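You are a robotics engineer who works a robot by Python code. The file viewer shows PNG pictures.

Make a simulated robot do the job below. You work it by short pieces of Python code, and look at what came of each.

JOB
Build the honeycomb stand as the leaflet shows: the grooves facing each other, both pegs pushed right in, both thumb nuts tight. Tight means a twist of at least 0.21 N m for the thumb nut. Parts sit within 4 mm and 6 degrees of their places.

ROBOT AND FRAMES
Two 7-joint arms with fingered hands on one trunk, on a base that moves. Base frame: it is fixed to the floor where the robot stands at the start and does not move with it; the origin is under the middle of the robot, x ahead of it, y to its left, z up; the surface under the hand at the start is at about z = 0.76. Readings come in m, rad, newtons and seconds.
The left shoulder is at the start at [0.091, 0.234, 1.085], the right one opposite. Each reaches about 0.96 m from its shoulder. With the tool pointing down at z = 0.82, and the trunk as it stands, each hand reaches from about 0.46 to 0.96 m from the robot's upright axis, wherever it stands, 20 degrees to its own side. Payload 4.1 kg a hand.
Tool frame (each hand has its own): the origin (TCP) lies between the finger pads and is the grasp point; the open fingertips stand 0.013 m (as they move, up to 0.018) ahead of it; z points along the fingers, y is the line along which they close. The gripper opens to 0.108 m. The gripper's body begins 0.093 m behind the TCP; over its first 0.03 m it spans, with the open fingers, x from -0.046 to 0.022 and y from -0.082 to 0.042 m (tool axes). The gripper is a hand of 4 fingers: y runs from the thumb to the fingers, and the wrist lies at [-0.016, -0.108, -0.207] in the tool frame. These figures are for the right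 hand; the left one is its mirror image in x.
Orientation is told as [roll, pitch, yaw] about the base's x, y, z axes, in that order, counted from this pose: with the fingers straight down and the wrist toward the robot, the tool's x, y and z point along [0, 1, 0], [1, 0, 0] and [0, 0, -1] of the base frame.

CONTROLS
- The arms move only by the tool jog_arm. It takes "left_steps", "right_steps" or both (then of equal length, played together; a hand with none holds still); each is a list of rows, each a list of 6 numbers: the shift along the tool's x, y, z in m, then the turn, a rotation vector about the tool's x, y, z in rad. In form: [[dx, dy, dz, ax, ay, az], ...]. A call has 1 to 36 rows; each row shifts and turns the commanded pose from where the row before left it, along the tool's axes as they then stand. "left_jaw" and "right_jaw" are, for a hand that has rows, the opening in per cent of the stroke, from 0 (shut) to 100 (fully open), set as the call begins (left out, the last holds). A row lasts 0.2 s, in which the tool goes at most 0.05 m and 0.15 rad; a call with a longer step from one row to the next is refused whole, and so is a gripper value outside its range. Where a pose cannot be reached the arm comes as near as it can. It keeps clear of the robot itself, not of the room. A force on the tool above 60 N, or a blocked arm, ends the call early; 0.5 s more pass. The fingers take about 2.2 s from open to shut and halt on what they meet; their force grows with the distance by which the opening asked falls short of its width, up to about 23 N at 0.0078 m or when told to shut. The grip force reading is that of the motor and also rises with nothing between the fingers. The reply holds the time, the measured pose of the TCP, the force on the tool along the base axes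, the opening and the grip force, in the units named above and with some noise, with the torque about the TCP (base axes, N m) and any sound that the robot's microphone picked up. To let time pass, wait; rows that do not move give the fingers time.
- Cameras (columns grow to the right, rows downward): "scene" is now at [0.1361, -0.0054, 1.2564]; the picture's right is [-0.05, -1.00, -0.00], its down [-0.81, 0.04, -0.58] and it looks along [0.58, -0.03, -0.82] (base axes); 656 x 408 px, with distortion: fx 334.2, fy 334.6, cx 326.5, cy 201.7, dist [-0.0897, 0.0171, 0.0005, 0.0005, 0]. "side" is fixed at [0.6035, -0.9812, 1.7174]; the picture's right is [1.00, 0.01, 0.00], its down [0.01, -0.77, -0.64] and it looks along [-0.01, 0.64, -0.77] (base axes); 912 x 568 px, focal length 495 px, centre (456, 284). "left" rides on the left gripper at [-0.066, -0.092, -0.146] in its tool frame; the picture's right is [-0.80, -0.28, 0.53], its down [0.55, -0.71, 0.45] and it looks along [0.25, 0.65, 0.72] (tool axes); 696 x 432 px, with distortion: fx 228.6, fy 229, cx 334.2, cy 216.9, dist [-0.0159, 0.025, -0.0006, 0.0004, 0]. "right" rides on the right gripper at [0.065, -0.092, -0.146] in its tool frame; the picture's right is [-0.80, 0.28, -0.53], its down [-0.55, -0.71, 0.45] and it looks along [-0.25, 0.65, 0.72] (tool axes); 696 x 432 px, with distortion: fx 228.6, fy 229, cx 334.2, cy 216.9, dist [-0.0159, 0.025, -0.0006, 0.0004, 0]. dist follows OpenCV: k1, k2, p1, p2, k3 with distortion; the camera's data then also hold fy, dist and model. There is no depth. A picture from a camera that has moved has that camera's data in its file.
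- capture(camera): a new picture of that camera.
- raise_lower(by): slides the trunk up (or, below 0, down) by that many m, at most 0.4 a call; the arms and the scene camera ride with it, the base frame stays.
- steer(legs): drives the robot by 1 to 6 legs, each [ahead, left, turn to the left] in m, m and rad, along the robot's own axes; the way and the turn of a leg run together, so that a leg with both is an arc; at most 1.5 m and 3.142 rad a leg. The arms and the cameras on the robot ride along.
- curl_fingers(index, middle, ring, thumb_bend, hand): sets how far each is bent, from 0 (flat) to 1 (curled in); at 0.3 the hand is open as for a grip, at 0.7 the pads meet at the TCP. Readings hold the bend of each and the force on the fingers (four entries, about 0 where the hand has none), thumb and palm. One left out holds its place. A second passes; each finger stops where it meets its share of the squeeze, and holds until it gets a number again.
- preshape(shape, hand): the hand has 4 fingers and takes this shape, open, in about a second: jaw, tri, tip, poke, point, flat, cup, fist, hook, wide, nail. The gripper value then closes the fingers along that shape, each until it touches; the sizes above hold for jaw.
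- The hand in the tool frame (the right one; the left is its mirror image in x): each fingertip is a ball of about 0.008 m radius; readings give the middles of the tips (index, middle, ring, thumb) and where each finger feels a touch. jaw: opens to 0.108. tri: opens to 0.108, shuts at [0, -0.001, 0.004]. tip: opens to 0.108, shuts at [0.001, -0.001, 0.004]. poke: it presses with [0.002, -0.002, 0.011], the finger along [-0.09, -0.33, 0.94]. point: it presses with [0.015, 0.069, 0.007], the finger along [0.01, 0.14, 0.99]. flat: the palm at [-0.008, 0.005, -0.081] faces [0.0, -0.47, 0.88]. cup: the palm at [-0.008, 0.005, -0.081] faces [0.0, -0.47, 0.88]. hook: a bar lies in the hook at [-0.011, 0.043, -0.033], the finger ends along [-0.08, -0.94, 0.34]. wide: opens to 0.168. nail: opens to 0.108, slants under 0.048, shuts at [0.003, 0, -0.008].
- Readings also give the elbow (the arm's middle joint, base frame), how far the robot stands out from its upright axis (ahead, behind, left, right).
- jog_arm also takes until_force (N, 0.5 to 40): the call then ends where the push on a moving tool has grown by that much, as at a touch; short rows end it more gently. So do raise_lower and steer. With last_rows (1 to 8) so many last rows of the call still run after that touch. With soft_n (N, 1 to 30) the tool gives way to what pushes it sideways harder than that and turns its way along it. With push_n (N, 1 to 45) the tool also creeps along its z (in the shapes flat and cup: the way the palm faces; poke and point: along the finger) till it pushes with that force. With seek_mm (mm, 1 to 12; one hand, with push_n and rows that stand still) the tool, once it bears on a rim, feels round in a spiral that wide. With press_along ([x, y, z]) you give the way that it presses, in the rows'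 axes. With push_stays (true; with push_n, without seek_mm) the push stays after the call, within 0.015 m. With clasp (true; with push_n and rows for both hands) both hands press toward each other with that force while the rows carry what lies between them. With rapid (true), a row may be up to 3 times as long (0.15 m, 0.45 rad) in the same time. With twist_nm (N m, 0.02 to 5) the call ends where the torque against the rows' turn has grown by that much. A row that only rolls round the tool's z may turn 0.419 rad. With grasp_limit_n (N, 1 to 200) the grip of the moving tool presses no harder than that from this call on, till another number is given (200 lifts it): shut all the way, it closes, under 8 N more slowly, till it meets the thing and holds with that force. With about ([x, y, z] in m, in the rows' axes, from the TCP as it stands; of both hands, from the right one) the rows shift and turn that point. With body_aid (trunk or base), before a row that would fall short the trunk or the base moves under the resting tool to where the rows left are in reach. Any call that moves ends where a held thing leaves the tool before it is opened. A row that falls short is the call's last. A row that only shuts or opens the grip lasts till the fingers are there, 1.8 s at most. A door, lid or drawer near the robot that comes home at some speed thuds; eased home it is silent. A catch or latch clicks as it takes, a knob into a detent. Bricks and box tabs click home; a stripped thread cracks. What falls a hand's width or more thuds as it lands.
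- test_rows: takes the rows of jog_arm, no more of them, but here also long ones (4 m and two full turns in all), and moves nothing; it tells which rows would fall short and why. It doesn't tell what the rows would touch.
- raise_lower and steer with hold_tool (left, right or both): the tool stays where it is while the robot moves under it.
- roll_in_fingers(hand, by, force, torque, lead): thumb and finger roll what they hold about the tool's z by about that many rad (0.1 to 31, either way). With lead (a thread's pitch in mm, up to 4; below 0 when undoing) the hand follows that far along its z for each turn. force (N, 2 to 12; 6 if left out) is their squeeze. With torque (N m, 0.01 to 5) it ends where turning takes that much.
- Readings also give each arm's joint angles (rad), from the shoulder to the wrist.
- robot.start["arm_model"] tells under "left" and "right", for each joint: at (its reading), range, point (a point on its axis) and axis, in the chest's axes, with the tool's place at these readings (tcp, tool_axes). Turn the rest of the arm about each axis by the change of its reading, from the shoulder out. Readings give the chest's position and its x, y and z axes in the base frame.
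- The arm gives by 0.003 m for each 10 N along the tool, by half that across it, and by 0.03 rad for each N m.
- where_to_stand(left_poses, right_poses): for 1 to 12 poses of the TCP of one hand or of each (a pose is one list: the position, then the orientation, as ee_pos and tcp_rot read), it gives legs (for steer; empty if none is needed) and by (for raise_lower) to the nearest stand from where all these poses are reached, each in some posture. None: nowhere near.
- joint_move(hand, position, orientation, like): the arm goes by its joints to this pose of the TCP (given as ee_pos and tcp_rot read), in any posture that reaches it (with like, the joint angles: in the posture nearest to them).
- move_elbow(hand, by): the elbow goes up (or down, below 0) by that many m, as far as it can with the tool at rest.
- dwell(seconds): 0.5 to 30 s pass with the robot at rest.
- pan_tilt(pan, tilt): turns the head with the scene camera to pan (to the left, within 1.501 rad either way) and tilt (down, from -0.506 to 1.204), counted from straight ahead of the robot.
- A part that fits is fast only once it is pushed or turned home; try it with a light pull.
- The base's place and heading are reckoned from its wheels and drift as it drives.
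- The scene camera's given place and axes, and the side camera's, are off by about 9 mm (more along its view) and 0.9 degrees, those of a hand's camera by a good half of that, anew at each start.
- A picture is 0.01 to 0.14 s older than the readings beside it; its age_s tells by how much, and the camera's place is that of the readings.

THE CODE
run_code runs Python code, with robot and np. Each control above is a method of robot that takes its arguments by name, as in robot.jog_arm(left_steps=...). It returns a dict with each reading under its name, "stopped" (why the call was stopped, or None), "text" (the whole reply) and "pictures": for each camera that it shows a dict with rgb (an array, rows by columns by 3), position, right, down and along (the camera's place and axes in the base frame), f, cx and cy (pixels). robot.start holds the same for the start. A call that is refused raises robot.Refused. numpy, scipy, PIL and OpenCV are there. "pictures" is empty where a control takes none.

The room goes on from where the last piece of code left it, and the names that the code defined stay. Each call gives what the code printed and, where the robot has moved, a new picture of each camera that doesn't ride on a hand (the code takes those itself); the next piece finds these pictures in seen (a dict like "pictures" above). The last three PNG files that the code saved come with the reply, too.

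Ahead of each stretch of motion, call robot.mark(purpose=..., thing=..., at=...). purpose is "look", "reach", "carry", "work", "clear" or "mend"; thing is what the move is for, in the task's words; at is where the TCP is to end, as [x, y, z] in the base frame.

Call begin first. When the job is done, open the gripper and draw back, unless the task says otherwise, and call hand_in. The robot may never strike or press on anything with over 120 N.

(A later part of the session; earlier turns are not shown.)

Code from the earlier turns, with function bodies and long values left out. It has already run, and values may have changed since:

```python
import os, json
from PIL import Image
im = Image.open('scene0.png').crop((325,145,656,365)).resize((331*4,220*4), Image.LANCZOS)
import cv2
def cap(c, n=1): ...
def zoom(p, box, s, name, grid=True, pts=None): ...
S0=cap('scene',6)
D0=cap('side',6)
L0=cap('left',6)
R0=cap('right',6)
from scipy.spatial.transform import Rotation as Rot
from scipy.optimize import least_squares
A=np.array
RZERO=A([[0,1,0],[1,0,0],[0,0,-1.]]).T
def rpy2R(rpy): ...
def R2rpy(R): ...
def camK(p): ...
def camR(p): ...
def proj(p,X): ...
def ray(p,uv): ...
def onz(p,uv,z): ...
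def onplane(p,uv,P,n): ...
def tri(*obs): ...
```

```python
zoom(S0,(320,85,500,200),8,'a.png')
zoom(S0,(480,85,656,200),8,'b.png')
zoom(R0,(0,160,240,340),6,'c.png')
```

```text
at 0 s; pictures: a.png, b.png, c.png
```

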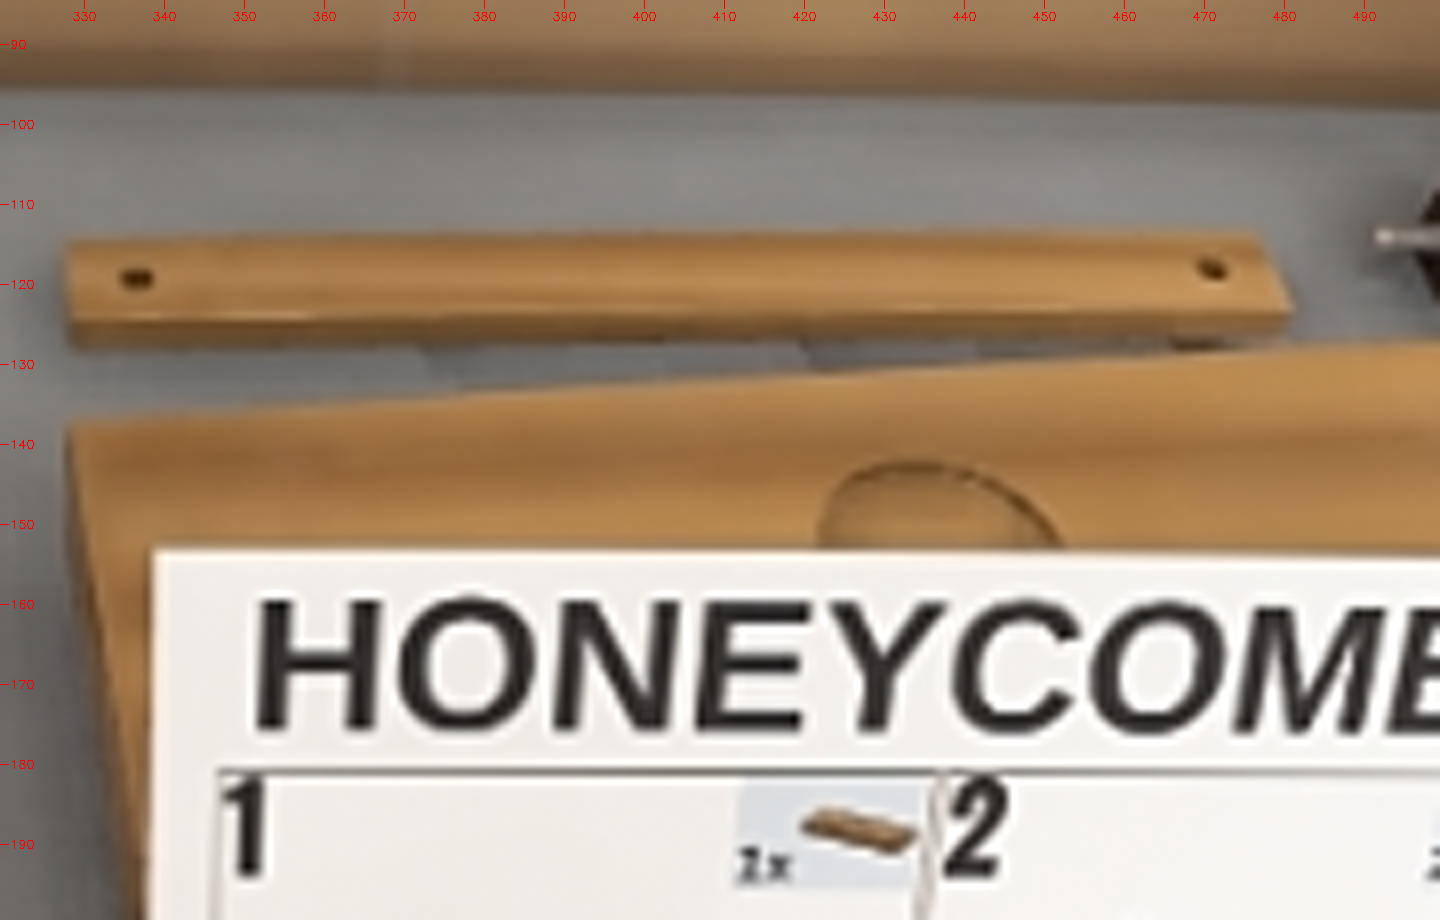

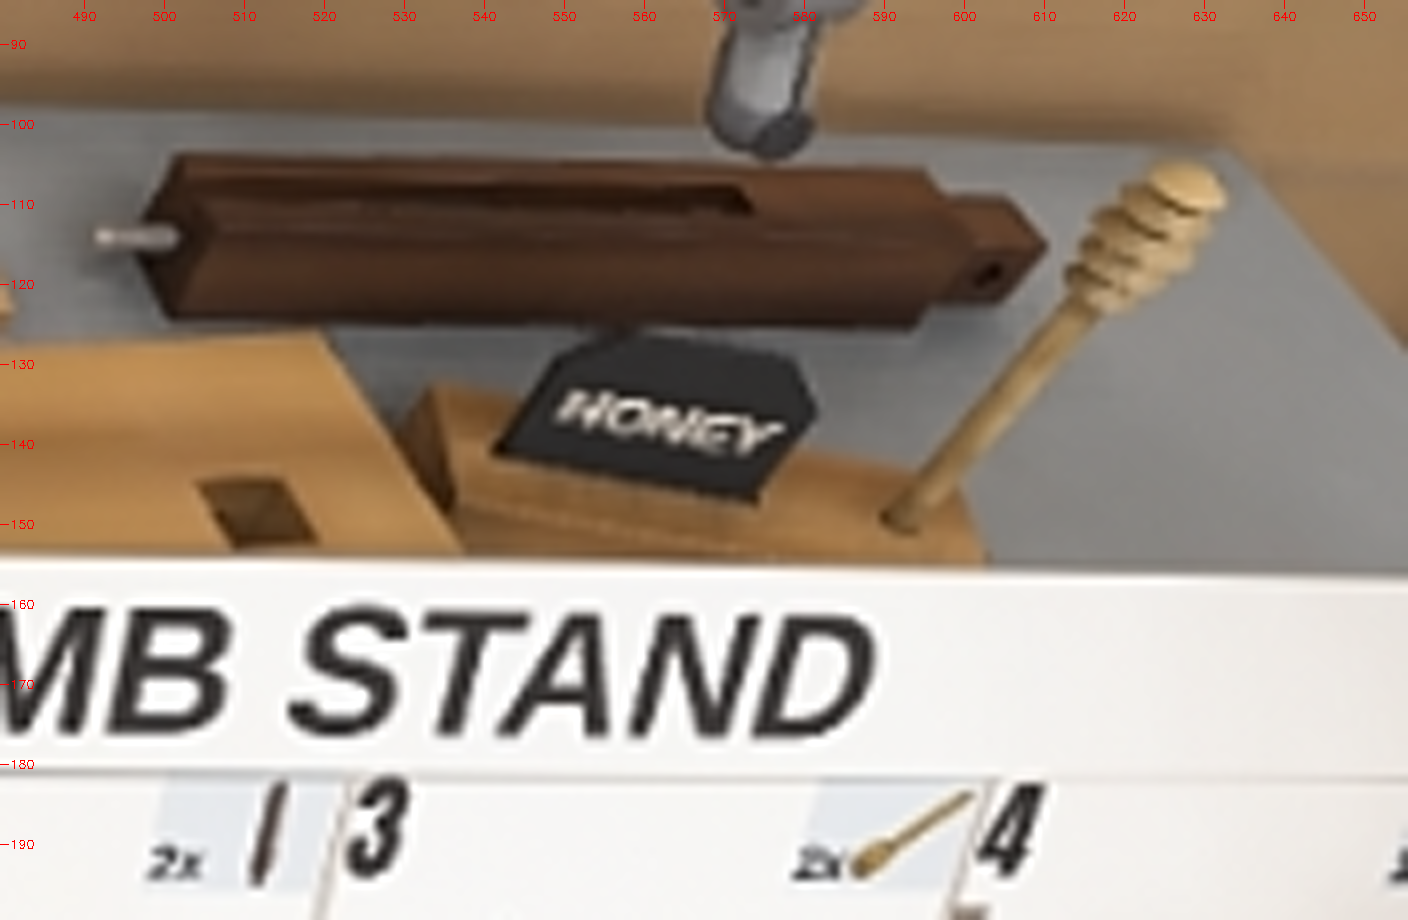

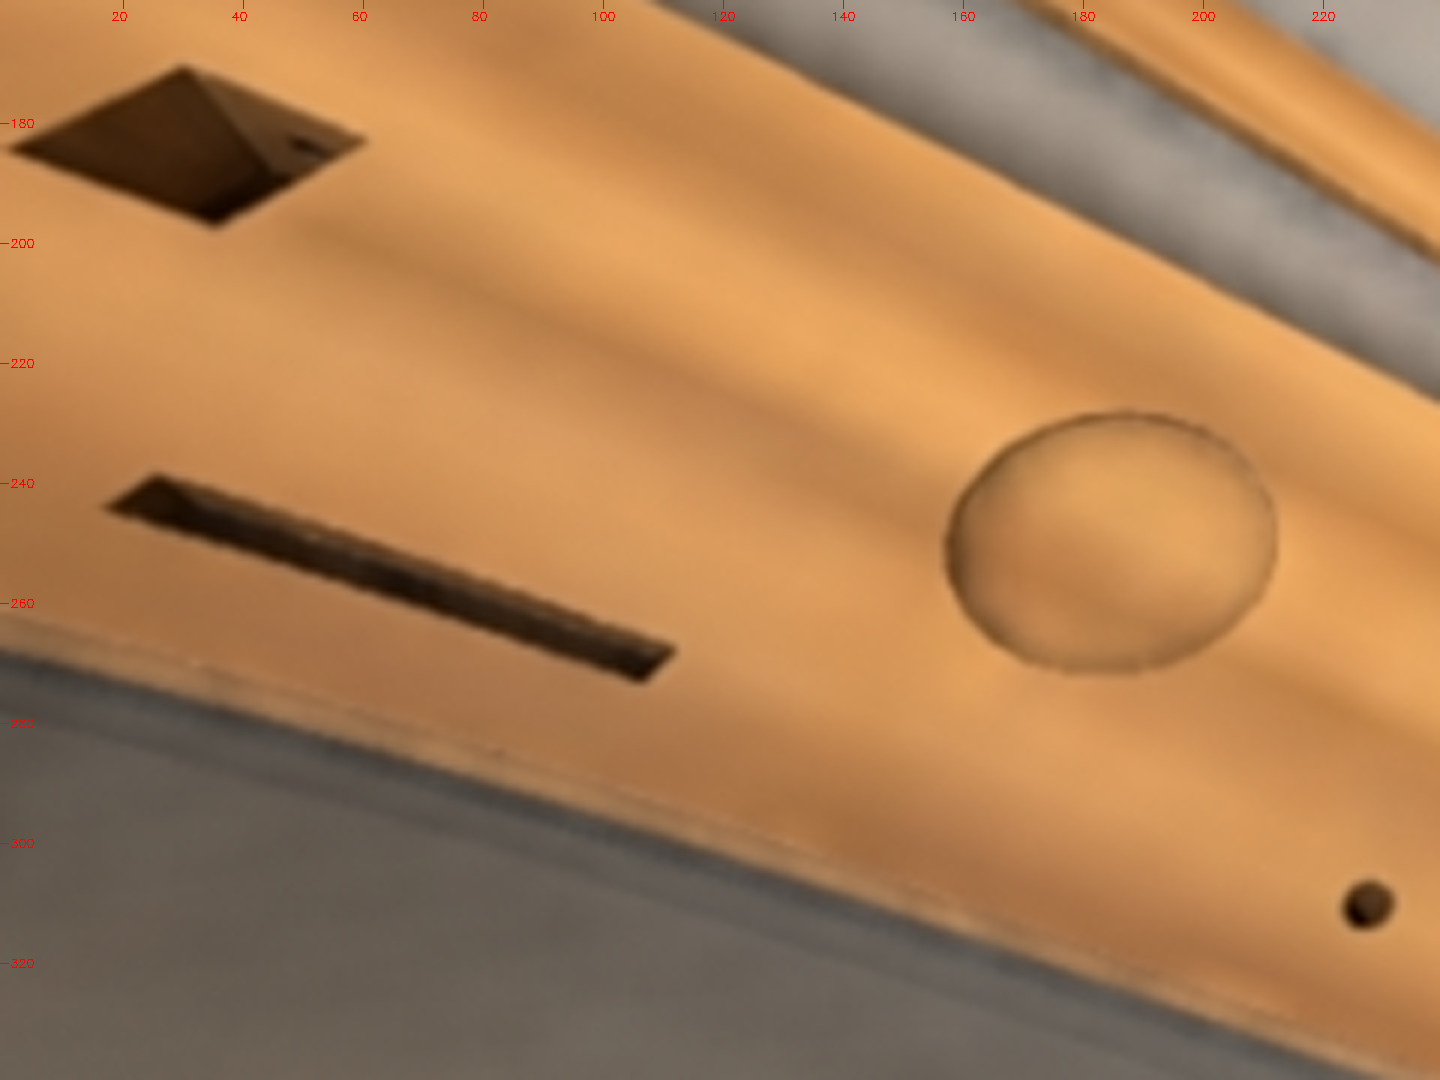

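```python
IM={'S0':('scene',S0),'D0':('side',D0),'L0':('left',L0),'R0':('right',R0)}
OBS=[]
def zc(x0,y0,s): return lambda X,Y:(X/s+x0-0.5,Y/s+y0-0.5)
def add(img,f,d,sig=0.6):
    for k,v in d.items(): OBS.append((img,k,A(f(*v)),sig))
add('R0',zc(0,0,6),{'barL':(841,766),'bFL':(232,757),'hL_fl':(184,1024),'hL_fr':(369,1101),'hL_nr':(216,1189),'hL_nl':(5,1109),'barNL':(708,753),'barFL':(822,693)})
add('R0',zc(190,200,5),{'barR':(548,147),'bFR':(690,367),'hR_fl':(486,431),'hR_fr':(553,463),'hR_nr':(527,539),'hR_nl':(457,507),'dip':(190,554),'barFR':(603,141),'studR':(667,196),'dipbase':(970,706)})
add('R0',zc(0,160,6),{'sl_fr':(679,650),'sl_nr':(643,684),'sl_nl':(103,508),'sl_fl':(156,473)})
add('L0',zc(340,210,4),{'barL':(685,104),'bFL':(857,322),'hL_fl':(1193,424),'hL_fr':(1299,384),'hL_nl':(1338,521),'barFL':(612,99),'barNL':(674,163),'studL':(563,299),'gL_n':(156,497),'gL_f':(142,473)},0.8)
add('L0',zc(340,210,4),{'nut1':(646,485),'nut2':(356,641)},1.0)
add('D0',zc(320,135,6),{'barL':(1133,669),'bFL':(905,565),'barNL':(1092,640),'barFL':(1172,640),'gL_n':(1003,212),'gL_f':(1029,212),'sl_nr':(632,851),'sl_fr':(648,851)})
add('D0',zc(320,135,6),{'nut1':(867,495),'nut2':(848,315)},0.8)
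add('D0',zc(330,290,5),{'barR':(933,294),'bFR':(780,390),'bNR':(447,408),'hR_nl':(591,275),'hR_fl':(646,272),'hR_fr':(649,319),'hR_nr':(592,323),'dip':(498,160),'barFR':(977,333),'dipbase':(654,793),'gR_n':(983,839),'gR_f':(1019,838),'studR':(961,390)})
add('S0',zc(320,85,8),{'barL':(137,278),'barR':(1212,269),'bFL':(69,427),'barFL':(66,241),'barNL':(69,320),'barFR':(1256,232)})
add('S0',zc(480,85,8),{'bFR':(323,332),'hR_fl':(196,480),'hR_fr':(283,478),'hR_nr':(320,544),'hR_nl':(231,548),'studR':(102,236),'dipbase':(900,521),'gR_n':(754,213),'gR_f':(735,187)})
add('S0',zc(60,85,4),{'studL':(945,192),'gL_n':(568,180),'gL_f':(572,165)})
add('S0',zc(60,85,4),{'nut1':(907,293),'nut2':(651,313)},0.8)
ZG={'top':['bFL','bFR','bNR','hL_fl','hL_fr','hL_nr','hL_nl','hR_fl','hR_fr','hR_nr','hR_nl','dip','sl_fr','sl_nr','sl_nl','sl_fl'],
    'bar':['barL','barR','barNL','barFL','barFR'],'nut':['nut1','nut2'],'post':['gL_n','gL_f','gR_n','gR_f'],'stud':['studL','studR']}
CAMS=['scene','side','left','right']
CAL={c:np.zeros(6) for c in CAMS}
def corr(p,cam,c=None):
    c=CAL[cam] if c is None else c
    q=dict(p); R=camR(p); q['position']=A(p['position'])+R@c[:3]; R2=R@Rot.from_rotvec(c[3:]).as_matrix()
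    q['right'],q['down'],q['along']=R2.T; return q
PRI={'scene':A([.005,.005,.007,.009,.009,.009]),'side':A([.005,.005,.007,.009,.009,.009]),'left':A([.003,.003,.004,.005,.005,.005]),'right':A([.003,.003,.004,.005,.005,.005])}
PT={}
def bundle(verbose=True, extra=None):
    names=sorted({o[1] for o in OBS}); idx={n:i for i,n in enumerate(names)}
    X0=[]
    for n in names:
        if n in PT: X0.append(PT[n]); continue
        ob=[(corr(IM[o[0]][1],IM[o[0]][0]),o[2]) for o in OBS if o[1]==n]
        X0.append(tri(*ob)[0] if len(ob)>1 else onz(*ob[0],0.79))
    gs=list(ZG); ims=sorted({o[0] for o in OBS})
    byim={i:[o for o in OBS if o[0]==i] for i in ims}
    def unpack(x):
        return {c:x[6*i:6*i+6] for i,c in enumerate(CAMS)}, x[24:24+6*len(ims)].reshape(-1,6), x[24+6*len(ims):].reshape(-1,3)
    def res(x,rep=False):
        cal,jit,X=unpack(x); r=[]; out=[]
        for k,i in enumerate(ims):
            cam,p=IM[i]; q=corr(p,cam,cal[cam]+jit[k]); ob=byim[i]
            e=proj(q,X[[idx[o[1]] for o in ob]])-A([o[2] for o in ob])
            r.append((e/A([o[3] for o in ob])[:,None]).ravel())
            if rep: out+= [(i,o[1],np.round(ee,1)) for o,ee in zip(ob,e) if np.linalg.norm(ee)>1.2]
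            r.append(jit[k]/(A([.0004]*3+[.001]*3) if cam!='side' else A([1e-5]*6)))
        for c in CAMS: r.append(cal[c]/PRI[c])
        for g in gs:
            z=X[[idx[n] for n in ZG[g] if n in idx],2]
            if len(z): r.append((z-z.mean())/0.0003)
        if extra: r.append(extra({n:X[idx[n]] for n in names},cal))
        return out if rep else np.concatenate(r)
    x0=np.r_[np.concatenate([CAL[c] for c in CAMS]),np.zeros(6*len(ims)),A(X0).ravel()]
    s=least_squares(res,x0,loss='soft_l1',x_scale=0.01,f_scale=1.5)
    cal,jit,X=unpack(s.x)
    for c in CAMS: CAL[c]=cal[c].copy()
    for n in names: PT[n]=X[idx[n]].copy()
    if verbose:
        print('cost',s.cost,len(s.fun)); [print(c,CAL[c]) for c in CAMS]; print(res(s.x,True))
    return s
bundle()
for n in sorted(PT): print(n,PT[n])
```

```text
cost 14.144969988130315 231
scene [ 0.0002 -0.0062 -0.0205  0.0158  0.0004 -0.0153]
side [ 0.0001  0.0002 -0.0032  0.0052  0.0012 -0.0075]
left [0.0032 0.0018 0.0065 0.0003 0.0022 0.0014]
right [-0.0003 -0.001  -0.0022 -0.     -0.0004  0.0024]
[]
bFL [ 0.6341 -0.0319  0.8087]
bFR [ 0.6633 -0.4517  0.8088]
bNR [ 0.5243 -0.4618  0.8088]
barFL [ 0.7552 -0.0361  0.7688]
barFR [ 0.7551 -0.3969  0.7688]
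barL [ 0.7373 -0.0558  0.7689]
barNL [ 0.7189 -0.0368  0.7687]
barR [ 0.7372 -0.377   0.7688]
dip [ 0.5397 -0.3344  0.8088]
dipbase [ 0.6128 -0.6158  0.7868]
gL_f [0.6985 0.2419 0.7925]
gL_n [0.686  0.241  0.7925]
gR_f [ 0.7503 -0.6333  0.7925]
gR_n [ 0.7371 -0.6335  0.7925]
hL_fl [ 0.5838 -0.073   0.8088]
hL_fr [ 0.5859 -0.0977  0.8088]
hL_nl [ 0.5592 -0.075   0.8088]
hL_nr [ 0.5609 -0.0997  0.8088]
hR_fl [ 0.6067 -0.3934  0.8088]
hR_fr [ 0.6081 -0.4177  0.8088]
hR_nl [ 0.5825 -0.3947  0.8088]
hR_nr [ 0.5838 -0.4192  0.8088]
nut1 [0.6176 0.0559 0.7691]
nut2 [0.6079 0.1889 0.7691]
sl_fl [ 0.5238 -0.1289  0.8088]
sl_fr [ 0.529  -0.201   0.8088]
sl_nl [ 0.5169 -0.1295  0.8088]
sl_nr [ 0.5219 -0.2012  0.8088]
studL [0.6876 0.0372 0.7756]
studR [ 0.7446 -0.4304  0.7756]
at 0 s; pictures: none, as the robot has not moved
```

```python
def C(i): return corr(IM[i][1],IM[i][0])
s0,d0,l0,r0=C('S0'),C('D0'),C('L0'),C('R0')
f=zc(330,290,5)
print('right post top face', [onz(d0,f(*q),0.7925) for q in [(927,418),(1012,420),(1067,1036),(963,1036)]])
print('tenon top', [onz(d0,f(*q),0.788) for q in [(980,1040),(1050,1040),(1056,1125),(985,1125)]])
print('base bottom corners', [onplane(d0,f(*q),PT['bNR'],np.cross(PT['bFR']-PT['bNR'],[0,0,1])) for q in [(453,458),(776,440)]])
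print('cup rim', [onz(d0,f(*q),0.80) for q in [(112,598),(265,590),(196,523),(182,661)]], 'bottom', onz(d0,f(186,695),0.76))
print('easel foot', [onz(d0,q,0.762) for q in [(367.5,378),(281,375.5),(391,240.5)]])
f=zc(60,85,4)
print('left post', [onz(s0,f(*q),0.7925) for q in [(455,153),(900,146),(902,190),(443,198)]], 'bot',[onz(s0,f(*q),0.759) for q in [(457,243),(902,238)]])
print('table corners', onz(s0,f(366,56),0.759), onz(d0,zc(320,135,6)(1300,72),0.759), onz(s0,zc(480,85,8)(1228,150),0.759), onz(s0,(26,383),0.759), onz(d0,zc(320,135,6)(108,42),0.759))
print('easel top left', tri((s0,zc(320,85,8)(153,548)),(d0,zc(320,135,6)(260,155))))
print('easel bottom', onz(s0,(336,358),0.765), onz(s0,(607,347),0.765))
print('comb top', tri((s0,f(581,203)),(d0,zc(320,135,6)(688,78))), tri((s0,f(742,803)),(d0,zc(320,135,6)(100,205))))
print('peg heads', tri((r0,zc(0,0,6)(440,420)),(l0,zc(340,210,4)(428,188)),(s0,f(917,108))), tri((r0,zc(0,0,6)(614,362)),(l0,zc(340,210,4)(364,113)),(s0,f(915,56))))
print('peg tips', tri((l0,zc(340,210,4)(222,317)),(s0,f(708,125)),(d0,zc(320,135,6)(1135,322))), tri((l0,zc(340,210,4)(173,238)),(s0,f(712,71)),(d0,zc(320,135,6)(1238,318))))
print('dipper top', tri((s0,zc(480,85,8)(1188,180)),(r0,zc(190,200,5)(1235,690)),(d0,zc(330,290,5)(655,663))))
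zoom(D0,(260,130,420,400),4,'a.png')
zoom(S0,(150,90,300,175),9,'b.png')
```

```text
right post top face [array([ 0.7269, -0.4539,  0.7925]), array([ 0.7629, -0.4543,  0.7925]), array([ 0.7614, -0.705 ,  0.7925]), array([ 0.724 , -0.7055,  0.7925])]
tenon top [array([ 0.7306, -0.7055,  0.788 ]), array([ 0.7559, -0.7051,  0.788 ]), array([ 0.7553, -0.7339,  0.788 ]), array([ 0.7302, -0.7343,  0.788 ])]
base bottom corners [array([ 0.5247, -0.4618,  0.7661]), array([ 0.6641, -0.4516,  0.7676])]
cup rim [array([ 0.3952, -0.5451,  0.8   ]), array([ 0.4558, -0.5407,  0.8   ]), array([ 0.4245, -0.5117,  0.8   ]), array([ 0.4265, -0.5712,  0.8   ])] bottom [ 0.4224 -0.5678  0.76  ]
easel foot [array([ 0.4097, -0.4539,  0.762 ]), array([ 0.2207, -0.4509,  0.762 ]), array([ 0.4198, -0.0337,  0.762 ])]
left post [array([0.7125, 0.31  , 0.7925]), array([0.7065, 0.0612, 0.7925]), array([0.6707, 0.0587, 0.7925]), array([0.6757, 0.3075, 0.7925])] bot [array([0.6758, 0.3116, 0.759 ]), array([0.6691, 0.0616, 0.759 ])]
table corners [0.8524 0.4158 0.759 ] [0.8547 0.413  0.759 ] [ 0.8178 -0.8799  0.759 ] [0.1955 0.427  0.759 ] [0.1969 0.4269 0.759 ]
easel top left (array([ 0.3793, -0.0302,  1.0212]), [array([0.4, 0.6]), array([ 0.2, -0.3])])
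easel bottom [ 0.2262 -0.0268  0.765 ] [ 0.2145 -0.4438  0.765 ]
comb top (array([0.5323, 0.1715, 0.9161]), [array([-0.6, -0.8]), array([-0.2,  0.5])]) (array([0.2793, 0.0793, 0.9131]), [array([0.3, 0.5]), array([ 0.2, -0.2])])
peg heads (array([0.7583, 0.0547, 0.7761]), [array([-0.2, -0.6]), array([ 0. , -0.2]), array([0.1, 0.3])]) (array([0.8082, 0.0582, 0.7769]), [array([ 0.3, -0. ]), array([0.2, 0.1]), array([-0.2,  0. ])])
peg tips (array([0.7503, 0.1762, 0.7761]), [array([0.3, 0.5]), array([-0.1, -0.3]), array([0.2, 0.1])]) (array([0.8015, 0.1808, 0.7758]), [array([0.3, 0.4]), array([-0.2, -0.3]), array([0.2, 0.1])])
dipper top (array([ 0.6117, -0.6156,  0.9044]), [array([0.6, 0.2]), array([-0.3, -0.3]), array([ 0.3, -0.2])])
at 0 s; pictures: a.png, b.png
```

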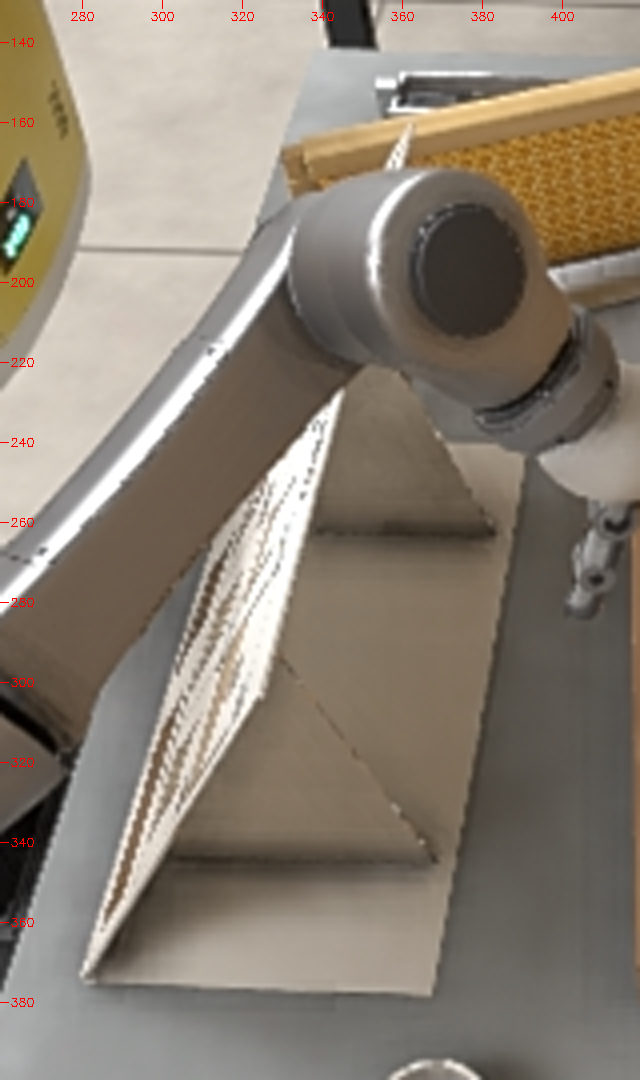

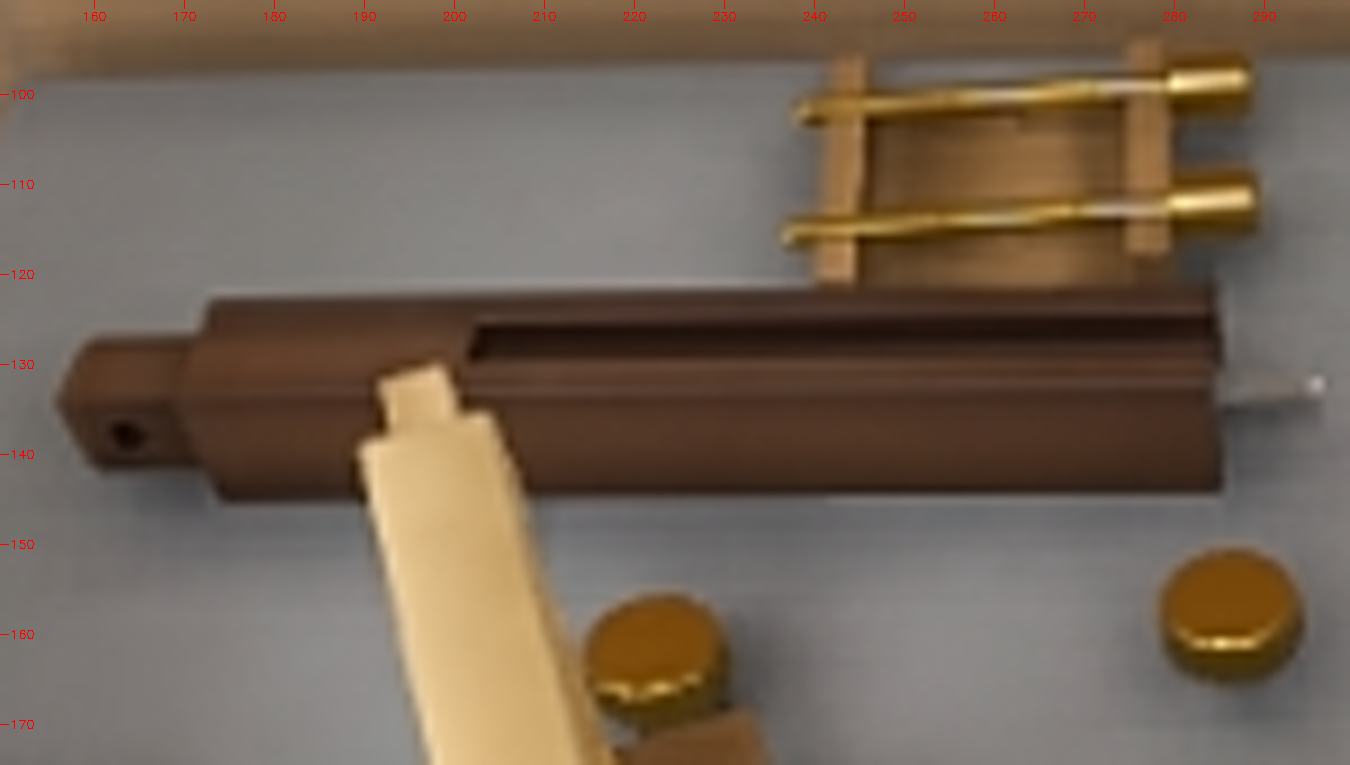

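```python
import time
AM=robot.start['arm_model']
ST={'r':robot.start}
def chest(r=None):
    r=r or ST['r']; return A(r['chest position']), A(r['chest axes']).T
def fk(h,q,ch=None):
    m=AM[h]; cp,cR=ch or chest()
    R=np.eye(3); t=np.zeros(3); P=[];Ax=[]
    for i in range(7):
        a=A(m['axis'][i]); a=a/np.linalg.norm(a); p=A(m['point'][i])
        P.append(R@p+t); Ax.append(R@a)
        th=q[i]-m['at'][i]; K=A([[0,-a[2],a[1]],[a[2],0,-a[0]],[-a[1],a[0],0]])
        Ri=np.eye(3)+np.sin(th)*K+(1-np.cos(th))*K@K
        t=R@(p-Ri@p)+t; R=R@Ri
    tcp=R@A(m['tcp'])+t; TR=R@A(m['tool_axes']).T
    return cp+cR@tcp, cR@TR, cp+A(P)@cR.T, A(Ax)@cR.T
for h in ['left','right']:
    p,R,P,Ax=fk(h,robot.start[h+'_joint angles']); print(h,p,R2rpy(R),robot.start[h+'_ee_pos'],robot.start[h+'_elbow']); print(P); print('in tool',(P[4:]-p)@R, Ax[4:]@R)
    print(np.linalg.norm(P[3]-P[1]),np.linalg.norm(P[5]-P[3]))
im=cv2.resize(D0['rgb'],None,fx=2,fy=2,interpolation=cv2.INTER_CUBIC)
for h in ['left','right']:
    p,R,P,Ax=fk(h,robot.start[h+'_joint angles'])
    for X in list(P)+[p]:
        u=proj(d0,X)[0]; d=np.dot(X-d0['position'],d0['along'])
        cv2.circle(im,(int(u[0]*2),int(u[1]*2)),int(2*495*0.05/d),(0,255,0),1); cv2.circle(im,(int(u[0]*2),int(u[1]*2)),2,(255,0,0),-1)
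Image.fromarray(im[:850,250:1150]).save('a.png')
print('gussets',onz(d0,(383,263),0.763),onz(d0,(368,344.5),0.763),onz(d0,(302,344),0.763), onplane(d0,(330,294),[0,-0.385,0],[0,1,0]), onz(d0,(326,303),1.021))
```

```text
left [0.6693 0.1431 1.1165] [ 0.0004 -0.0023  0.001 ] [0.6735, 0.1418, 1.1143] [0.4479, 0.3698, 1.0801]
[[0.07   0.1646 1.0676]
 [0.0913 0.2331 1.0842]
 [0.1951 0.2817 1.0768]
 [0.4489 0.3733 1.0797]
 [0.4912 0.2988 1.1492]
 [0.5606 0.1592 1.3232]
 [0.5938 0.1593 1.2794]]
in tool [[ 0.1559 -0.1779 -0.033 ]
 [ 0.0162 -0.1082 -0.2069]
 [ 0.0163 -0.0751 -0.163 ]] [[ 0.7721 -0.1117  0.6257]
 [-0.5165 -0.6839  0.5153]
 [-0.     -0.6018 -0.7987]]
0.38419621230712536 0.34293222845663796
right [ 0.5594 -0.3707  1.0094] [-0.0004 -0.0027 -0.0004] [0.5639, -0.3713, 1.0076] [0.2102, -0.5998, 1.0923]
[[ 0.07   -0.1667  1.0677]
 [ 0.085  -0.2385  1.0734]
 [ 0.1147 -0.3494  1.0753]
 [ 0.2121 -0.6006  1.0911]
 [ 0.2916 -0.5326  1.126 ]
 [ 0.4506 -0.3868  1.216 ]
 [ 0.4839 -0.3867  1.1722]]
in tool [[-0.162  -0.2674 -0.1173]
 [-0.0162 -0.1082 -0.2069]
 [-0.0161 -0.0751 -0.163 ]] [[ 0.8156  0.5188 -0.2562]
 [-0.5719  0.6552 -0.4937]
 [ 0.      0.6018  0.7987]]
0.3841395974704216 0.3438111126460559
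gussets [ 0.4072 -0.1174  0.763 ] [ 0.4    -0.3687  0.763 ] [ 0.2495 -0.3699  0.763 ] [ 0.3548 -0.385   0.9667] [ 0.3693 -0.4487  1.021 ]
at 0 s; pictures: a.png
```

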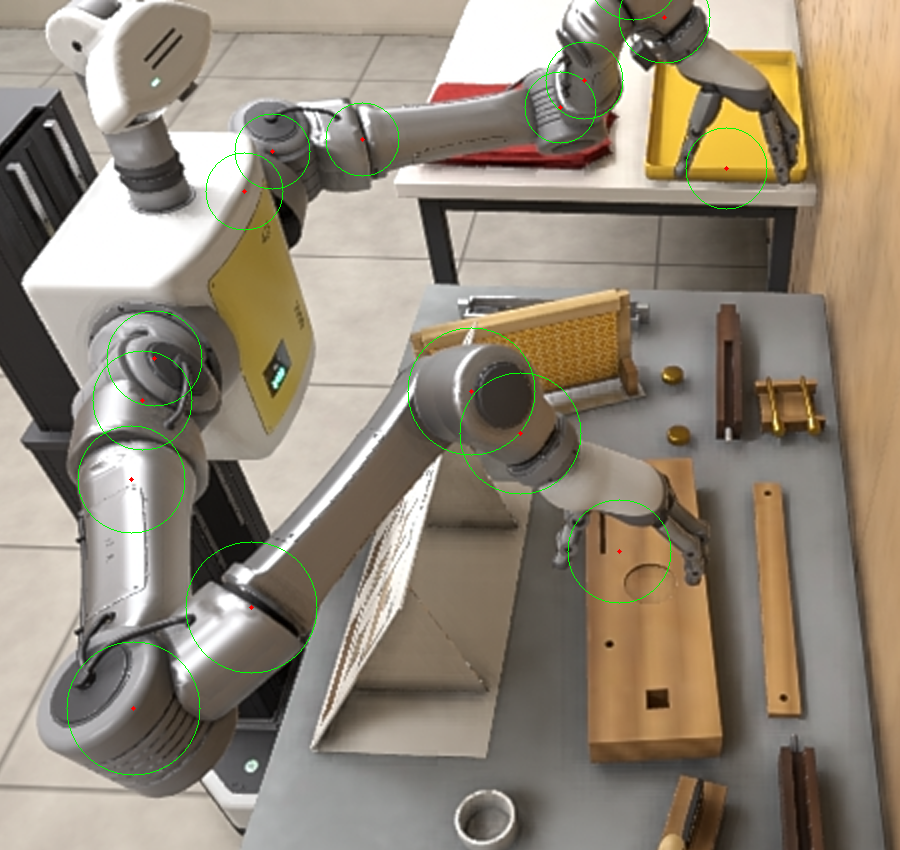

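```python
def Rz(a): return Rot.from_euler('z',a).as_matrix()
def Ry(a): return Rot.from_euler('y',a).as_matrix()
def Rx(a): return Rot.from_euler('x',a).as_matrix()
D=np.pi/180
TZ=0.759
BOX={}
def box(n,c,half,R=np.eye(3)): BOX[n]=(A(c,float),A(half,float),R)
def sdf(b,P):
    c,h,R=b; q=np.abs((P-c)@R)-h
    return np.linalg.norm(np.maximum(q,0),axis=1)+np.minimum(q.max(1),0)
eyaw=-0.026
box('table',[0.52,-0.23,TZ-0.02],[0.33,0.66,0.02])
box('wall',[0.835+0.1,-0.23,1.2],[0.1,1.5,1.2],Rz(-0.026))
ea=np.arctan2(0.375-0.222,1.021-0.763)
box('easel',[0.2985,-0.24,0.892],[0.003,0.211,0.151],Rz(eyaw)@Ry(ea))
box('efoot',[0.32,-0.24,0.761],[0.096,0.211,0.002],Rz(eyaw))
ga=np.arctan2(0.35-0.402,0.96-0.763)
box('gus1',[0.381-0.03,-0.116,0.855],[0.03,0.002,0.105],Rz(eyaw)@Ry(ga))
box('gus2',[0.374-0.03,-0.369,0.855],[0.03,0.002,0.105],Rz(eyaw)@Ry(ga))
BYAW=np.arctan2(PT['bFR'][0]-PT['bFL'][0],PT['bFL'][1]-PT['bFR'][1]); print('base yaw',BYAW/D)
BC=(PT['bFL']+PT['bNR'])/2; print(BC)
box('base',BC-[0,0,0.025],[0.07,0.21,0.025],Rz(BYAW))
box('postL0',[0.691,0.19,0.776],[0.018,0.155,0.017],Rz(-0.024))
box('postR0',[0.744,-0.583,0.776],[0.018,0.155,0.017])
box('bar0',[0.737,-0.216,0.764],[0.018,0.18,0.005])
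box('cup0',[0.425,-0.541,0.78],[0.03,0.03,0.022])
box('holder',[0.63,-0.56,0.773],[0.028,0.08,0.014],Rz(-0.22))
box('sign0',[0.635,-0.535,0.81],[0.004,0.036,0.025],Rz(-0.22))
box('dipper0',[0.612,-0.616,0.85],[0.013,0.013,0.062])
box('comb0',[0.402,0.137,0.84],[0.15,0.012,0.078],Rz(0.35))
box('combst',[0.402,0.137,0.78],[0.155,0.04,0.02],Rz(0.35))
box('tray0',[0.41,0.31,0.772],[0.15,0.024,0.013])
box('pegrest',[0.779,0.122,0.765],[0.042,0.042,0.008],Rz(0.06))
def hand_spheres(h,w=0.06):
    S=[]
    def seg(a,b,r0,r1,n):
        for t in np.linspace(0,1,n): S.append(np.r_[A(a)*(1-t)+A(b)*t,r0*(1-t)+r1*t])
    seg([-0.016,-0.075,-0.163],[-0.014,-0.05,-0.13],0.043,0.036,2)
    seg([-0.013,-0.03,-0.115],[-0.013,0.008,-0.095],0.036,0.034,3)
    yt=w/2+0.008
    for x,z in [(0.009,0.004),(-0.01,0.004),(-0.028,0.0)]:
        ym=0.036+0.35*w*0.8
        seg([x*1.25,0.028,-0.08],[x*1.1,ym,-0.04],0.012,0.010,3); seg([x*1.1,ym,-0.04],[x,yt,z],0.010,0.008,4)
    seg([-0.003,-0.04,-0.09],[-0.003,-0.035-0.22*w,-0.045],0.018,0.012,3); seg([-0.003,-0.035-0.22*w,-0.045],[-0.002,-yt,0.003],0.012,0.008,4)
    S.append([0.065,-0.092,-0.146,0.02])
    S=A(S)
    if h=='left': S[:,0]*=-1
    return S
def arm_spheres(P):
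    S=[]
    def seg(a,b,r0,r1,n):
        for t in np.linspace(0,1,n): S.append(np.r_[a*(1-t)+b*t,r0*(1-t)+r1*t])
    seg(P[2],P[3],0.05,0.05,6); S.append(np.r_[P[3],0.075]); seg(P[3],P[4],0.055,0.05,3); seg(P[4],P[5],0.042,0.038,8); S.append(np.r_[P[5],0.054])
    return A(S)
def clear(S,skip=()):
    best=(9,None)
    for n,b in BOX.items():
        if n in skip: continue
        d=(sdf(b,S[:,:3])-S[:,3]).min()
        if d<best[0]: best=(round(float(d),3),n)
    return best
def hclear(h,p,R,w=0.06,skip=()):
    S=hand_spheres(h,w).copy(); S[:,:3]=S[:,:3]@R.T+p; return clear(S,skip)
def ik(h,p,R,q0,ch=None,it=80):
    q=A(q0,float).copy(); lo,hi=A(AM[h]['range']).T
    for k in range(it):
        pp,RR,P,Ax=fk(h,q,ch)
        e=np.r_[p-pp,0.3*Rot.from_matrix(R@RR.T).as_rotvec()]
        if np.linalg.norm(e)<2e-4: return q,True
        J=np.r_[np.cross(Ax,pp-P).T,0.3*Ax.T]
        free=np.ones(7,bool)
        for _ in range(3):
            Jf=J*free; dq=Jf.T@np.linalg.solve(Jf@Jf.T+2e-4*np.eye(6),e)
            bad=((q<=lo+1e-6)&(dq<0))|((q>=hi-1e-6)&(dq>0))
            if not bad.any(): break
            free&=~bad
        m=np.abs(dq).max()
        if m>0.35: dq*=0.35/m
        q=np.clip(q+dq,lo,hi)
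    return q,False
def chest_at(dz,dx=0,dy=0):
    return A(robot.start['chest position'])+[dx,dy,dz], A(robot.start['chest axes']).T
rng=np.random.default_rng(0)
def sols(h,p,R,ch,n=25,skip=()):
    lo,hi=A(AM[h]['range']).T; out=[]
    for i in range(n):
        q0=np.clip(A([1.0,1.1,-0.4,1.6,1.1,-1.2,0.9])+rng.normal(0,1,7)*[.6,.6,.8,.4,.9,.6,1.0],lo,hi)
        q,ok=ik(h,A(p),R,q0,ch,40)
        if ok:
            P=fk(h,q,ch)[2]; out.append((clear(arm_spheres(P),skip),q,P[3],np.minimum(q-lo,hi-q).min()))
    return out
def rep(name,h,p,R,dzs=(0,0.12,0.24,0.35),w=0.05,skip=(),dx=0,dy=0,n=16):
    print(name,h,A(p),'hand',hclear(h,A(p),R,w,skip))
    for dz in dzs:
        o=sols(h,p,R,chest_at(dz,dx,dy),n,skip)
        if not o: print('  ',dz,'none'); continue
        b=max(o,key=lambda s:min(s[0][0],0.06)+0.1*min(s[3],0.4)); w_=min(o,key=lambda s:s[0][0])
        print('  ',dz,len(o),'best',b[0],np.round(b[1],2),'elb',np.round(b[2],2),'marg',round(b[3],2),'worst',w_[0])
HL=np.mean([PT['hL_'+k] for k in ['fl','fr','nl','nr']],0); HR=np.mean([PT['hR_'+k] for k in ['fl','fr','nl','nr']],0); print(HL,HR)
t=time.time()
for tl in [30,45]:
    rep(f'pickL {tl}','left',[0.691,0.17,0.778],Rx(tl*D)@RZERO,skip=('postL0',))
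    rep(f'placeR {tl}','left',HR+[0,0,0.14],Rz(BYAW)@Rx((tl-90)*D)@RZERO)
    rep(f'pickR {tl}','right',[0.744,-0.565,0.778],Rx(-tl*D)@RZERO,skip=('postR0',))
    rep(f'placeL {tl}','right',HL+[0,0,0.14],Rz(BYAW)@Rx((90-tl)*D)@RZERO)
print(time.time()-t)
```

```text
base yaw 3.983147207206477
[ 0.5792 -0.2469  0.8088]
[ 0.5725 -0.0863  0.8088] [ 0.5953 -0.4062  0.8088]
pickL 30 left [0.691 0.17  0.778] hand (0.002, 'pegrest')
   0 16 best (0.043, 'comb0') [ 1.54  0.73 -1.85  1.83  0.79 -1.44  1.49] elb [0.45 0.36 1.11] marg 0.57 worst (-0.079, 'combst')
   0.12 14 best (0.037, 'comb0') [ 1.19  0.62 -1.69  1.62  0.51 -1.46  1.4 ] elb [0.44 0.36 1.09] marg 0.55 worst (-0.069, 'comb0')
   0.24 14 best (0.059, 'comb0') [ 1.21  0.43 -2.04  1.33  0.56 -1.18  1.64] elb [0.44 0.3  1.19] marg 0.52 worst (-0.027, 'comb0')
   0.35 13 best (0.059, 'comb0') [ 0.89  0.23 -1.81  0.8   0.34 -1.01  1.45] elb [0.38 0.25 1.18] marg 0.63 worst (0.045, 'comb0')
placeR 30 left [ 0.5953 -0.4062  0.9488] hand (0.09, 'easel')
   0 14 best (0.028, 'comb0') [ 1.47  0.02 -1.38  1.42  0.28 -0.91  2.6 ] elb [0.45 0.11 1.02] marg 0.4 worst (-0.046, 'comb0')
   0.12 12 best (0.011, 'easel') [ 1.12 -0.12 -1.3   1.23  0.   -0.8   2.43] elb [0.4  0.1  1.01] marg 0.28 worst (-0.043, 'easel')
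   0.24 12 best (0.031, 'easel') [ 1.15 -0.16 -1.67  0.92 -0.23 -0.57  3.  ] elb [0.39 0.09 1.13] marg 0.0 worst (-0.041, 'easel')
   0.35 none
pickR 30 right [ 0.744 -0.565  0.778] hand (0.003, 'table')
   0 15 best (0.037, 'easel') [ 1.06  1.23 -1.39  1.46  0.67 -0.9   0.75] elb [ 0.31 -0.55  1.05] marg 1.06 worst (-0.05, 'easel')
   0.12 16 best (0.076, 'easel') [ 1.27  1.06 -2.14  1.24  0.51 -0.54  1.36] elb [ 0.37 -0.5   1.18] marg 0.43 worst (-0.064, 'easel')
   0.24 16 best (0.071, 'easel') [ 1.02  0.83 -2.06  0.83  0.42 -0.4   1.44] elb [ 0.37 -0.46  1.18] marg 0.51 worst (-0.053, 'easel')
   0.35 none
placeL 30 right [ 0.5725 -0.0863  0.9488] hand (0.087, 'easel')
   0 16 best (0.048, 'easel') [ 2.03  1.21 -2.19  2.27  2.62  0.35  0.51] elb [ 0.33 -0.48  1.27] marg 0.24 worst (-0.083, 'table')
   0.12 14 best (0.048, 'easel') [ 1.83 -0.38  2.34  1.96 -0.49 -1.94 -0.94] elb [ 0.4 -0.   1.2] marg 0.02 worst (-0.053, 'easel')
   0.24 14 best (0.048, 'easel') [ 1.36  0.98 -2.03  2.02  2.26  0.55  0.44] elb [ 0.4  -0.47  1.31] marg 0.49 worst (-0.041, 'easel')
   0.35 14 best (0.01, 'easel') [ 0.37  0.76 -1.01  1.72  0.74 -0.13  1.24] elb [ 0.22 -0.48  1.15] marg 0.8 worst (-0.025, 'easel')
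pickL 45 left [0.691 0.17  0.778] hand (-0.001, 'pegrest')
   0 14 best (0.075, 'comb0') [ 1.84  0.46 -2.29  1.76  1.03 -1.34  1.62] elb [0.46 0.24 1.18] marg 0.28 worst (-0.094, 'combst')
   0.12 15 best (0.064, 'comb0') [ 1.48  0.42 -2.14  1.54  0.79 -1.44  1.56] elb [0.47 0.27 1.16] marg 0.43 worst (-0.073, 'comb0')
   0.24 13 best (0.063, 'comb0') [ 1.18  0.29 -2.07  1.16  0.6  -1.37  1.48] elb [0.44 0.25 1.16] marg 0.5 worst (-0.033, 'comb0')
   0.35 3 best (0.076, 'comb0') [ 0.89 -0.08 -2.34  0.31  0.81 -0.98  1.33] elb [0.34 0.15 1.15] marg 0.23 worst (0.075, 'easel')
placeR 45 left [ 0.5953 -0.4062  0.9488] hand (0.096, 'easel')
   0 13 best (0.063, 'easel') [ 1.86  0.04 -1.66  1.4   0.74 -0.85  2.63] elb [0.44 0.08 1.15] marg 0.37 worst (-0.026, 'easel')
   0.12 13 best (0.063, 'easel') [ 1.53 -0.07 -1.62  1.27  0.45 -0.88  2.56] elb [0.44 0.08 1.14] marg 0.33 worst (-0.044, 'easel')
   0.24 14 best (0.055, 'easel') [ 1.25 -0.2  -1.64  0.99  0.22 -0.75  2.53] elb [0.4  0.06 1.16] marg 0.21 worst (-0.017, 'easel')
   0.35 none
pickR 45 right [ 0.744 -0.565  0.778] hand (0.002, 'table')
   0 16 best (0.024, 'easel') [ 1.31  1.18 -1.87  1.48  0.5  -0.97  1.01] elb [ 0.35 -0.52  1.09] marg 0.69 worst (-0.052, 'easel')
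   0.12 14 best (0.029, 'easel') [ 1.07  1.01 -1.78  1.23  0.35 -0.89  1.11] elb [ 0.36 -0.5   1.12] marg 0.78 worst (-0.064, 'easel')
   0.24 15 best (0.066, 'easel') [ 1.04  0.73 -2.2   0.81  0.4  -0.63  1.46] elb [ 0.39 -0.43  1.17] marg 0.36 worst (-0.054, 'easel')
   0.35 none
placeL 45 right [ 0.5725 -0.0863  0.9488] hand (0.089, 'easel')
   0 15 best (-0.011, 'easel') [ 1.1   1.26 -1.13  2.35  0.83 -0.69  1.85] elb [ 0.31 -0.55  1.07] marg 0.16 worst (-0.053, 'easel')
   0.12 14 best (0.043, 'easel') [ 1.07  1.2  -1.5   2.2   0.26 -0.47  2.21] elb [ 0.32 -0.54  1.16] marg 0.31 worst (-0.052, 'easel')
   0.24 15 best (0.062, 'easel') [ 1.65  0.83 -2.27  2.06  2.65  0.63  0.22] elb [ 0.43 -0.4   1.39] marg 0.22 worst (-0.029, 'easel')
   0.35 16 best (0.045, 'easel') [ 0.49  0.83 -1.19  1.75  0.16 -0.32  1.78] elb [ 0.25 -0.49  1.18] marg 0.76 worst (0.004, 'easel')
10.727359056472778
at 0 s; pictures: none, as the robot has not moved
```

```python
BR=Rz(BYAW); bx,by=BR[:,0],BR[:,1]
box('postL',HL+[0,0,0.1375],[0.018,0.018,0.1375],BR); box('postR',HR+[0,0,0.1375],[0.018,0.018,0.1375],BR)
PL=HL-0.07*bx-[0,0,0.019]; PR=HR-0.07*bx-[0,0,0.019]
sk=('postL0','postR0')
dzs=(0.1,0.2)
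for pit in [0,15,30]:
    rep(f'near peg R pitch{pit}','right',[0.754,0.125,0.779],Rz(0.06)@Ry(-pit*D)@RZERO,dzs,0.02,sk+('pegrest',))
for pit in [15,30]:
    rep(f'far peg L pitch{pit}','left',[0.805,0.125,0.779],Rz(0.06)@Ry(-pit*D)@RZERO,dzs,0.02,sk+('pegrest',))
for lean in [0,15]:
    rep(f'left peg ins lean{lean}','left',PL-0.052*bx,BR@Rx(-lean*D)@Rz(-90*D)@RZERO,dzs,0.01,sk)
for lean in [30,45,55]:
    rep(f'right peg ins sup lean{lean}','right',PR-0.052*bx,BR@Rx(lean*D)@Rz(-90*D)@RZERO,dzs,0.01,sk)
for lean in [0,15]:
    rep(f'right peg ins nat lean{lean}','right',PR-0.052*bx,BR@Rx(lean*D)@Rz(90*D)@RZERO,dzs,0.01,sk)
```

```text
near peg R pitch0 right [0.754 0.125 0.779] hand (0.008, 'table')
   0.1 12 best (-0.013, 'postL') [ 1.23  0.09 -1.39  0.99  0.63 -1.09  1.34] elb [ 0.44 -0.16  1.04] marg 0.49 worst (-0.075, 'easel')
   0.2 14 best (0.016, 'postL') [ 1.2  -0.07 -1.66  0.63  0.75 -0.79  1.39] elb [ 0.41 -0.11  1.11] marg 0.33 worst (-0.022, 'easel')
near peg R pitch15 right [0.754 0.125 0.779] hand (0.004, 'table')
   0.1 15 best (-0.011, 'postL') [ 1.28  0.17 -1.68  1.15  0.37 -1.04  1.77] elb [ 0.45 -0.19  1.05] marg 0.57 worst (-0.077, 'easel')
   0.2 15 best (0.01, 'easel') [ 1.17  0.01 -1.82  0.81  0.31 -0.83  1.87] elb [ 0.42 -0.15  1.1 ] marg 0.41 worst (-0.056, 'easel')
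near peg R pitch30 right [0.754 0.125 0.779] hand (0.0, 'table')
   0.1 15 best (-0.04, 'easel') [ 1.15  0.15 -1.64  1.13 -0.06 -1.11  1.92] elb [ 0.43 -0.2   1.01] marg 0.55 worst (-0.077, 'easel')
   0.2 15 best (0.006, 'easel') [ 1.18 -0.02 -2.09  0.8   0.07 -0.94  2.3 ] elb [ 0.41 -0.14  1.1 ] marg 0.38 worst (-0.063, 'easel')
far peg L pitch15 left [0.805 0.125 0.779] hand (-0.001, 'wall')
   0.1 12 best (0.049, 'comb0') [ 1.33  0.63 -1.91  1.37  0.33 -0.82  1.98] elb [0.45 0.35 1.12] marg 0.66 worst (-0.073, 'comb0')
   0.2 15 best (0.037, 'comb0') [ 1.03  0.48 -1.62  1.07  0.13 -0.75  1.81] elb [0.41 0.33 1.1 ] marg 0.88 worst (-0.029, 'comb0')
far peg L pitch30 left [0.805 0.125 0.779] hand (0.0, 'table')
   0.1 13 best (0.004, 'comb0') [ 1.38  0.58 -2.14  1.37 -0.01 -0.97  2.42] elb [0.46 0.34 1.12] marg 0.42 worst (-0.05, 'comb0')
   0.2 14 best (-0.012, 'comb0') [ 0.98  0.47 -1.7   1.01 -0.3  -0.83  2.2 ] elb [0.4  0.33 1.08] marg 0.81 worst (-0.05, 'comb0')
left peg ins lean0 left [ 0.4508 -0.0948  0.7898] hand (0.01, 'base')
   0.1 13 best (0.038, 'easel') [ 1.26  0.59 -1.67  2.07  0.84 -0.66  0.5 ] elb [0.45 0.34 1.09] marg 0.44 worst (-0.052, 'comb0')
   0.2 13 best (0.038, 'easel') [ 1.31  0.46 -2.02  1.82  0.43 -0.34  0.91] elb [0.46 0.3  1.19] marg 0.54 worst (-0.018, 'comb0')
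left peg ins lean15 left [ 0.4508 -0.0948  0.7898] hand (0.01, 'base')
   0.1 10 best (0.027, 'comb0') [ 1.27  0.66 -1.88  1.97  0.1  -0.21  1.12] elb [0.44 0.37 1.1 ] marg 0.54 worst (-0.044, 'comb0')
   0.2 12 best (0.032, 'comb0') [ 1.1   0.56 -1.87  1.61 -0.68 -0.    1.77] elb [0.42 0.35 1.13] marg 0.7 worst (-0.034, 'comb0')
right peg ins sup lean30 right [ 0.4736 -0.4147  0.7898] hand (0.013, 'table')
   0.1 13 best (0.014, 'easel') [ 1.01  1.54 -1.57  2.19  1.19 -1.1   2.5 ] elb [ 0.22 -0.6   1.2 ] marg 0.32 worst (-0.055, 'easel')
   0.2 14 best (0.027, 'easel') [ 1.02  1.37 -1.83  2.02  1.02 -0.9   2.61] elb [ 0.26 -0.58  1.26] marg 0.39 worst (-0.05, 'easel')
right peg ins sup lean45 right [ 0.4736 -0.4147  0.7898] hand (0.011, 'table')
   0.1 15 best (0.04, 'easel') [ 1.43  1.54 -2.09  2.07  1.57 -0.71  2.2 ] elb [ 0.24 -0.58  1.25] marg 0.44 worst (-0.047, 'easel')
   0.2 16 best (0.042, 'easel') [ 1.12  1.39 -1.96  1.91  1.42 -0.59  2.26] elb [ 0.27 -0.58  1.28] marg 0.6 worst (-0.051, 'easel')
right peg ins sup lean55 right [ 0.4736 -0.4147  0.7898] hand (0.004, 'cup0')
   0.1 14 best (0.059, 'easel') [ 1.07  1.58 -1.65  1.97  1.83 -0.79  1.9 ] elb [ 0.21 -0.6   1.22] marg 0.54 worst (-0.005, 'easel')
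   0.2 16 best (0.064, 'easel') [ 1.12  1.37 -1.94  1.79  1.89 -0.54  1.81] elb [ 0.27 -0.57  1.28] marg 0.63 worst (-0.035, 'easel')
right peg ins nat lean0 right [ 0.4736 -0.4147  0.7898] hand (0.009, 'base')
   0.1 14 best (0.072, 'postR') [ 0.66  1.44 -1.2   1.51 -0.82  1.04  1.3 ] elb [ 0.21 -0.6   1.14] marg 0.97 worst (-0.007, 'easel')
   0.2 15 best (0.072, 'postR') [ 1.1   1.3  -2.12  1.45 -0.2   0.73  0.78] elb [ 0.29 -0.57  1.26] marg 0.45 worst (-0.023, 'easel')
right peg ins nat lean15 right [ 0.4736 -0.4147  0.7898] hand (0.009, 'base')
   0.1 14 best (0.061, 'dipper0') [ 0.21  1.12 -0.2   1.66  2.04 -1.48 -1.43] elb [ 0.16 -0.58  1.01] marg 0.52 worst (0.009, 'easel')
   0.2 13 best (0.061, 'dipper0') [ 0.54  1.24 -0.96  1.42  2.38 -1.15 -1.83] elb [ 0.22 -0.58  1.16] marg 0.49 worst (-0.007, 'easel')
at 0 s; pictures: none, as the robot has not moved
```

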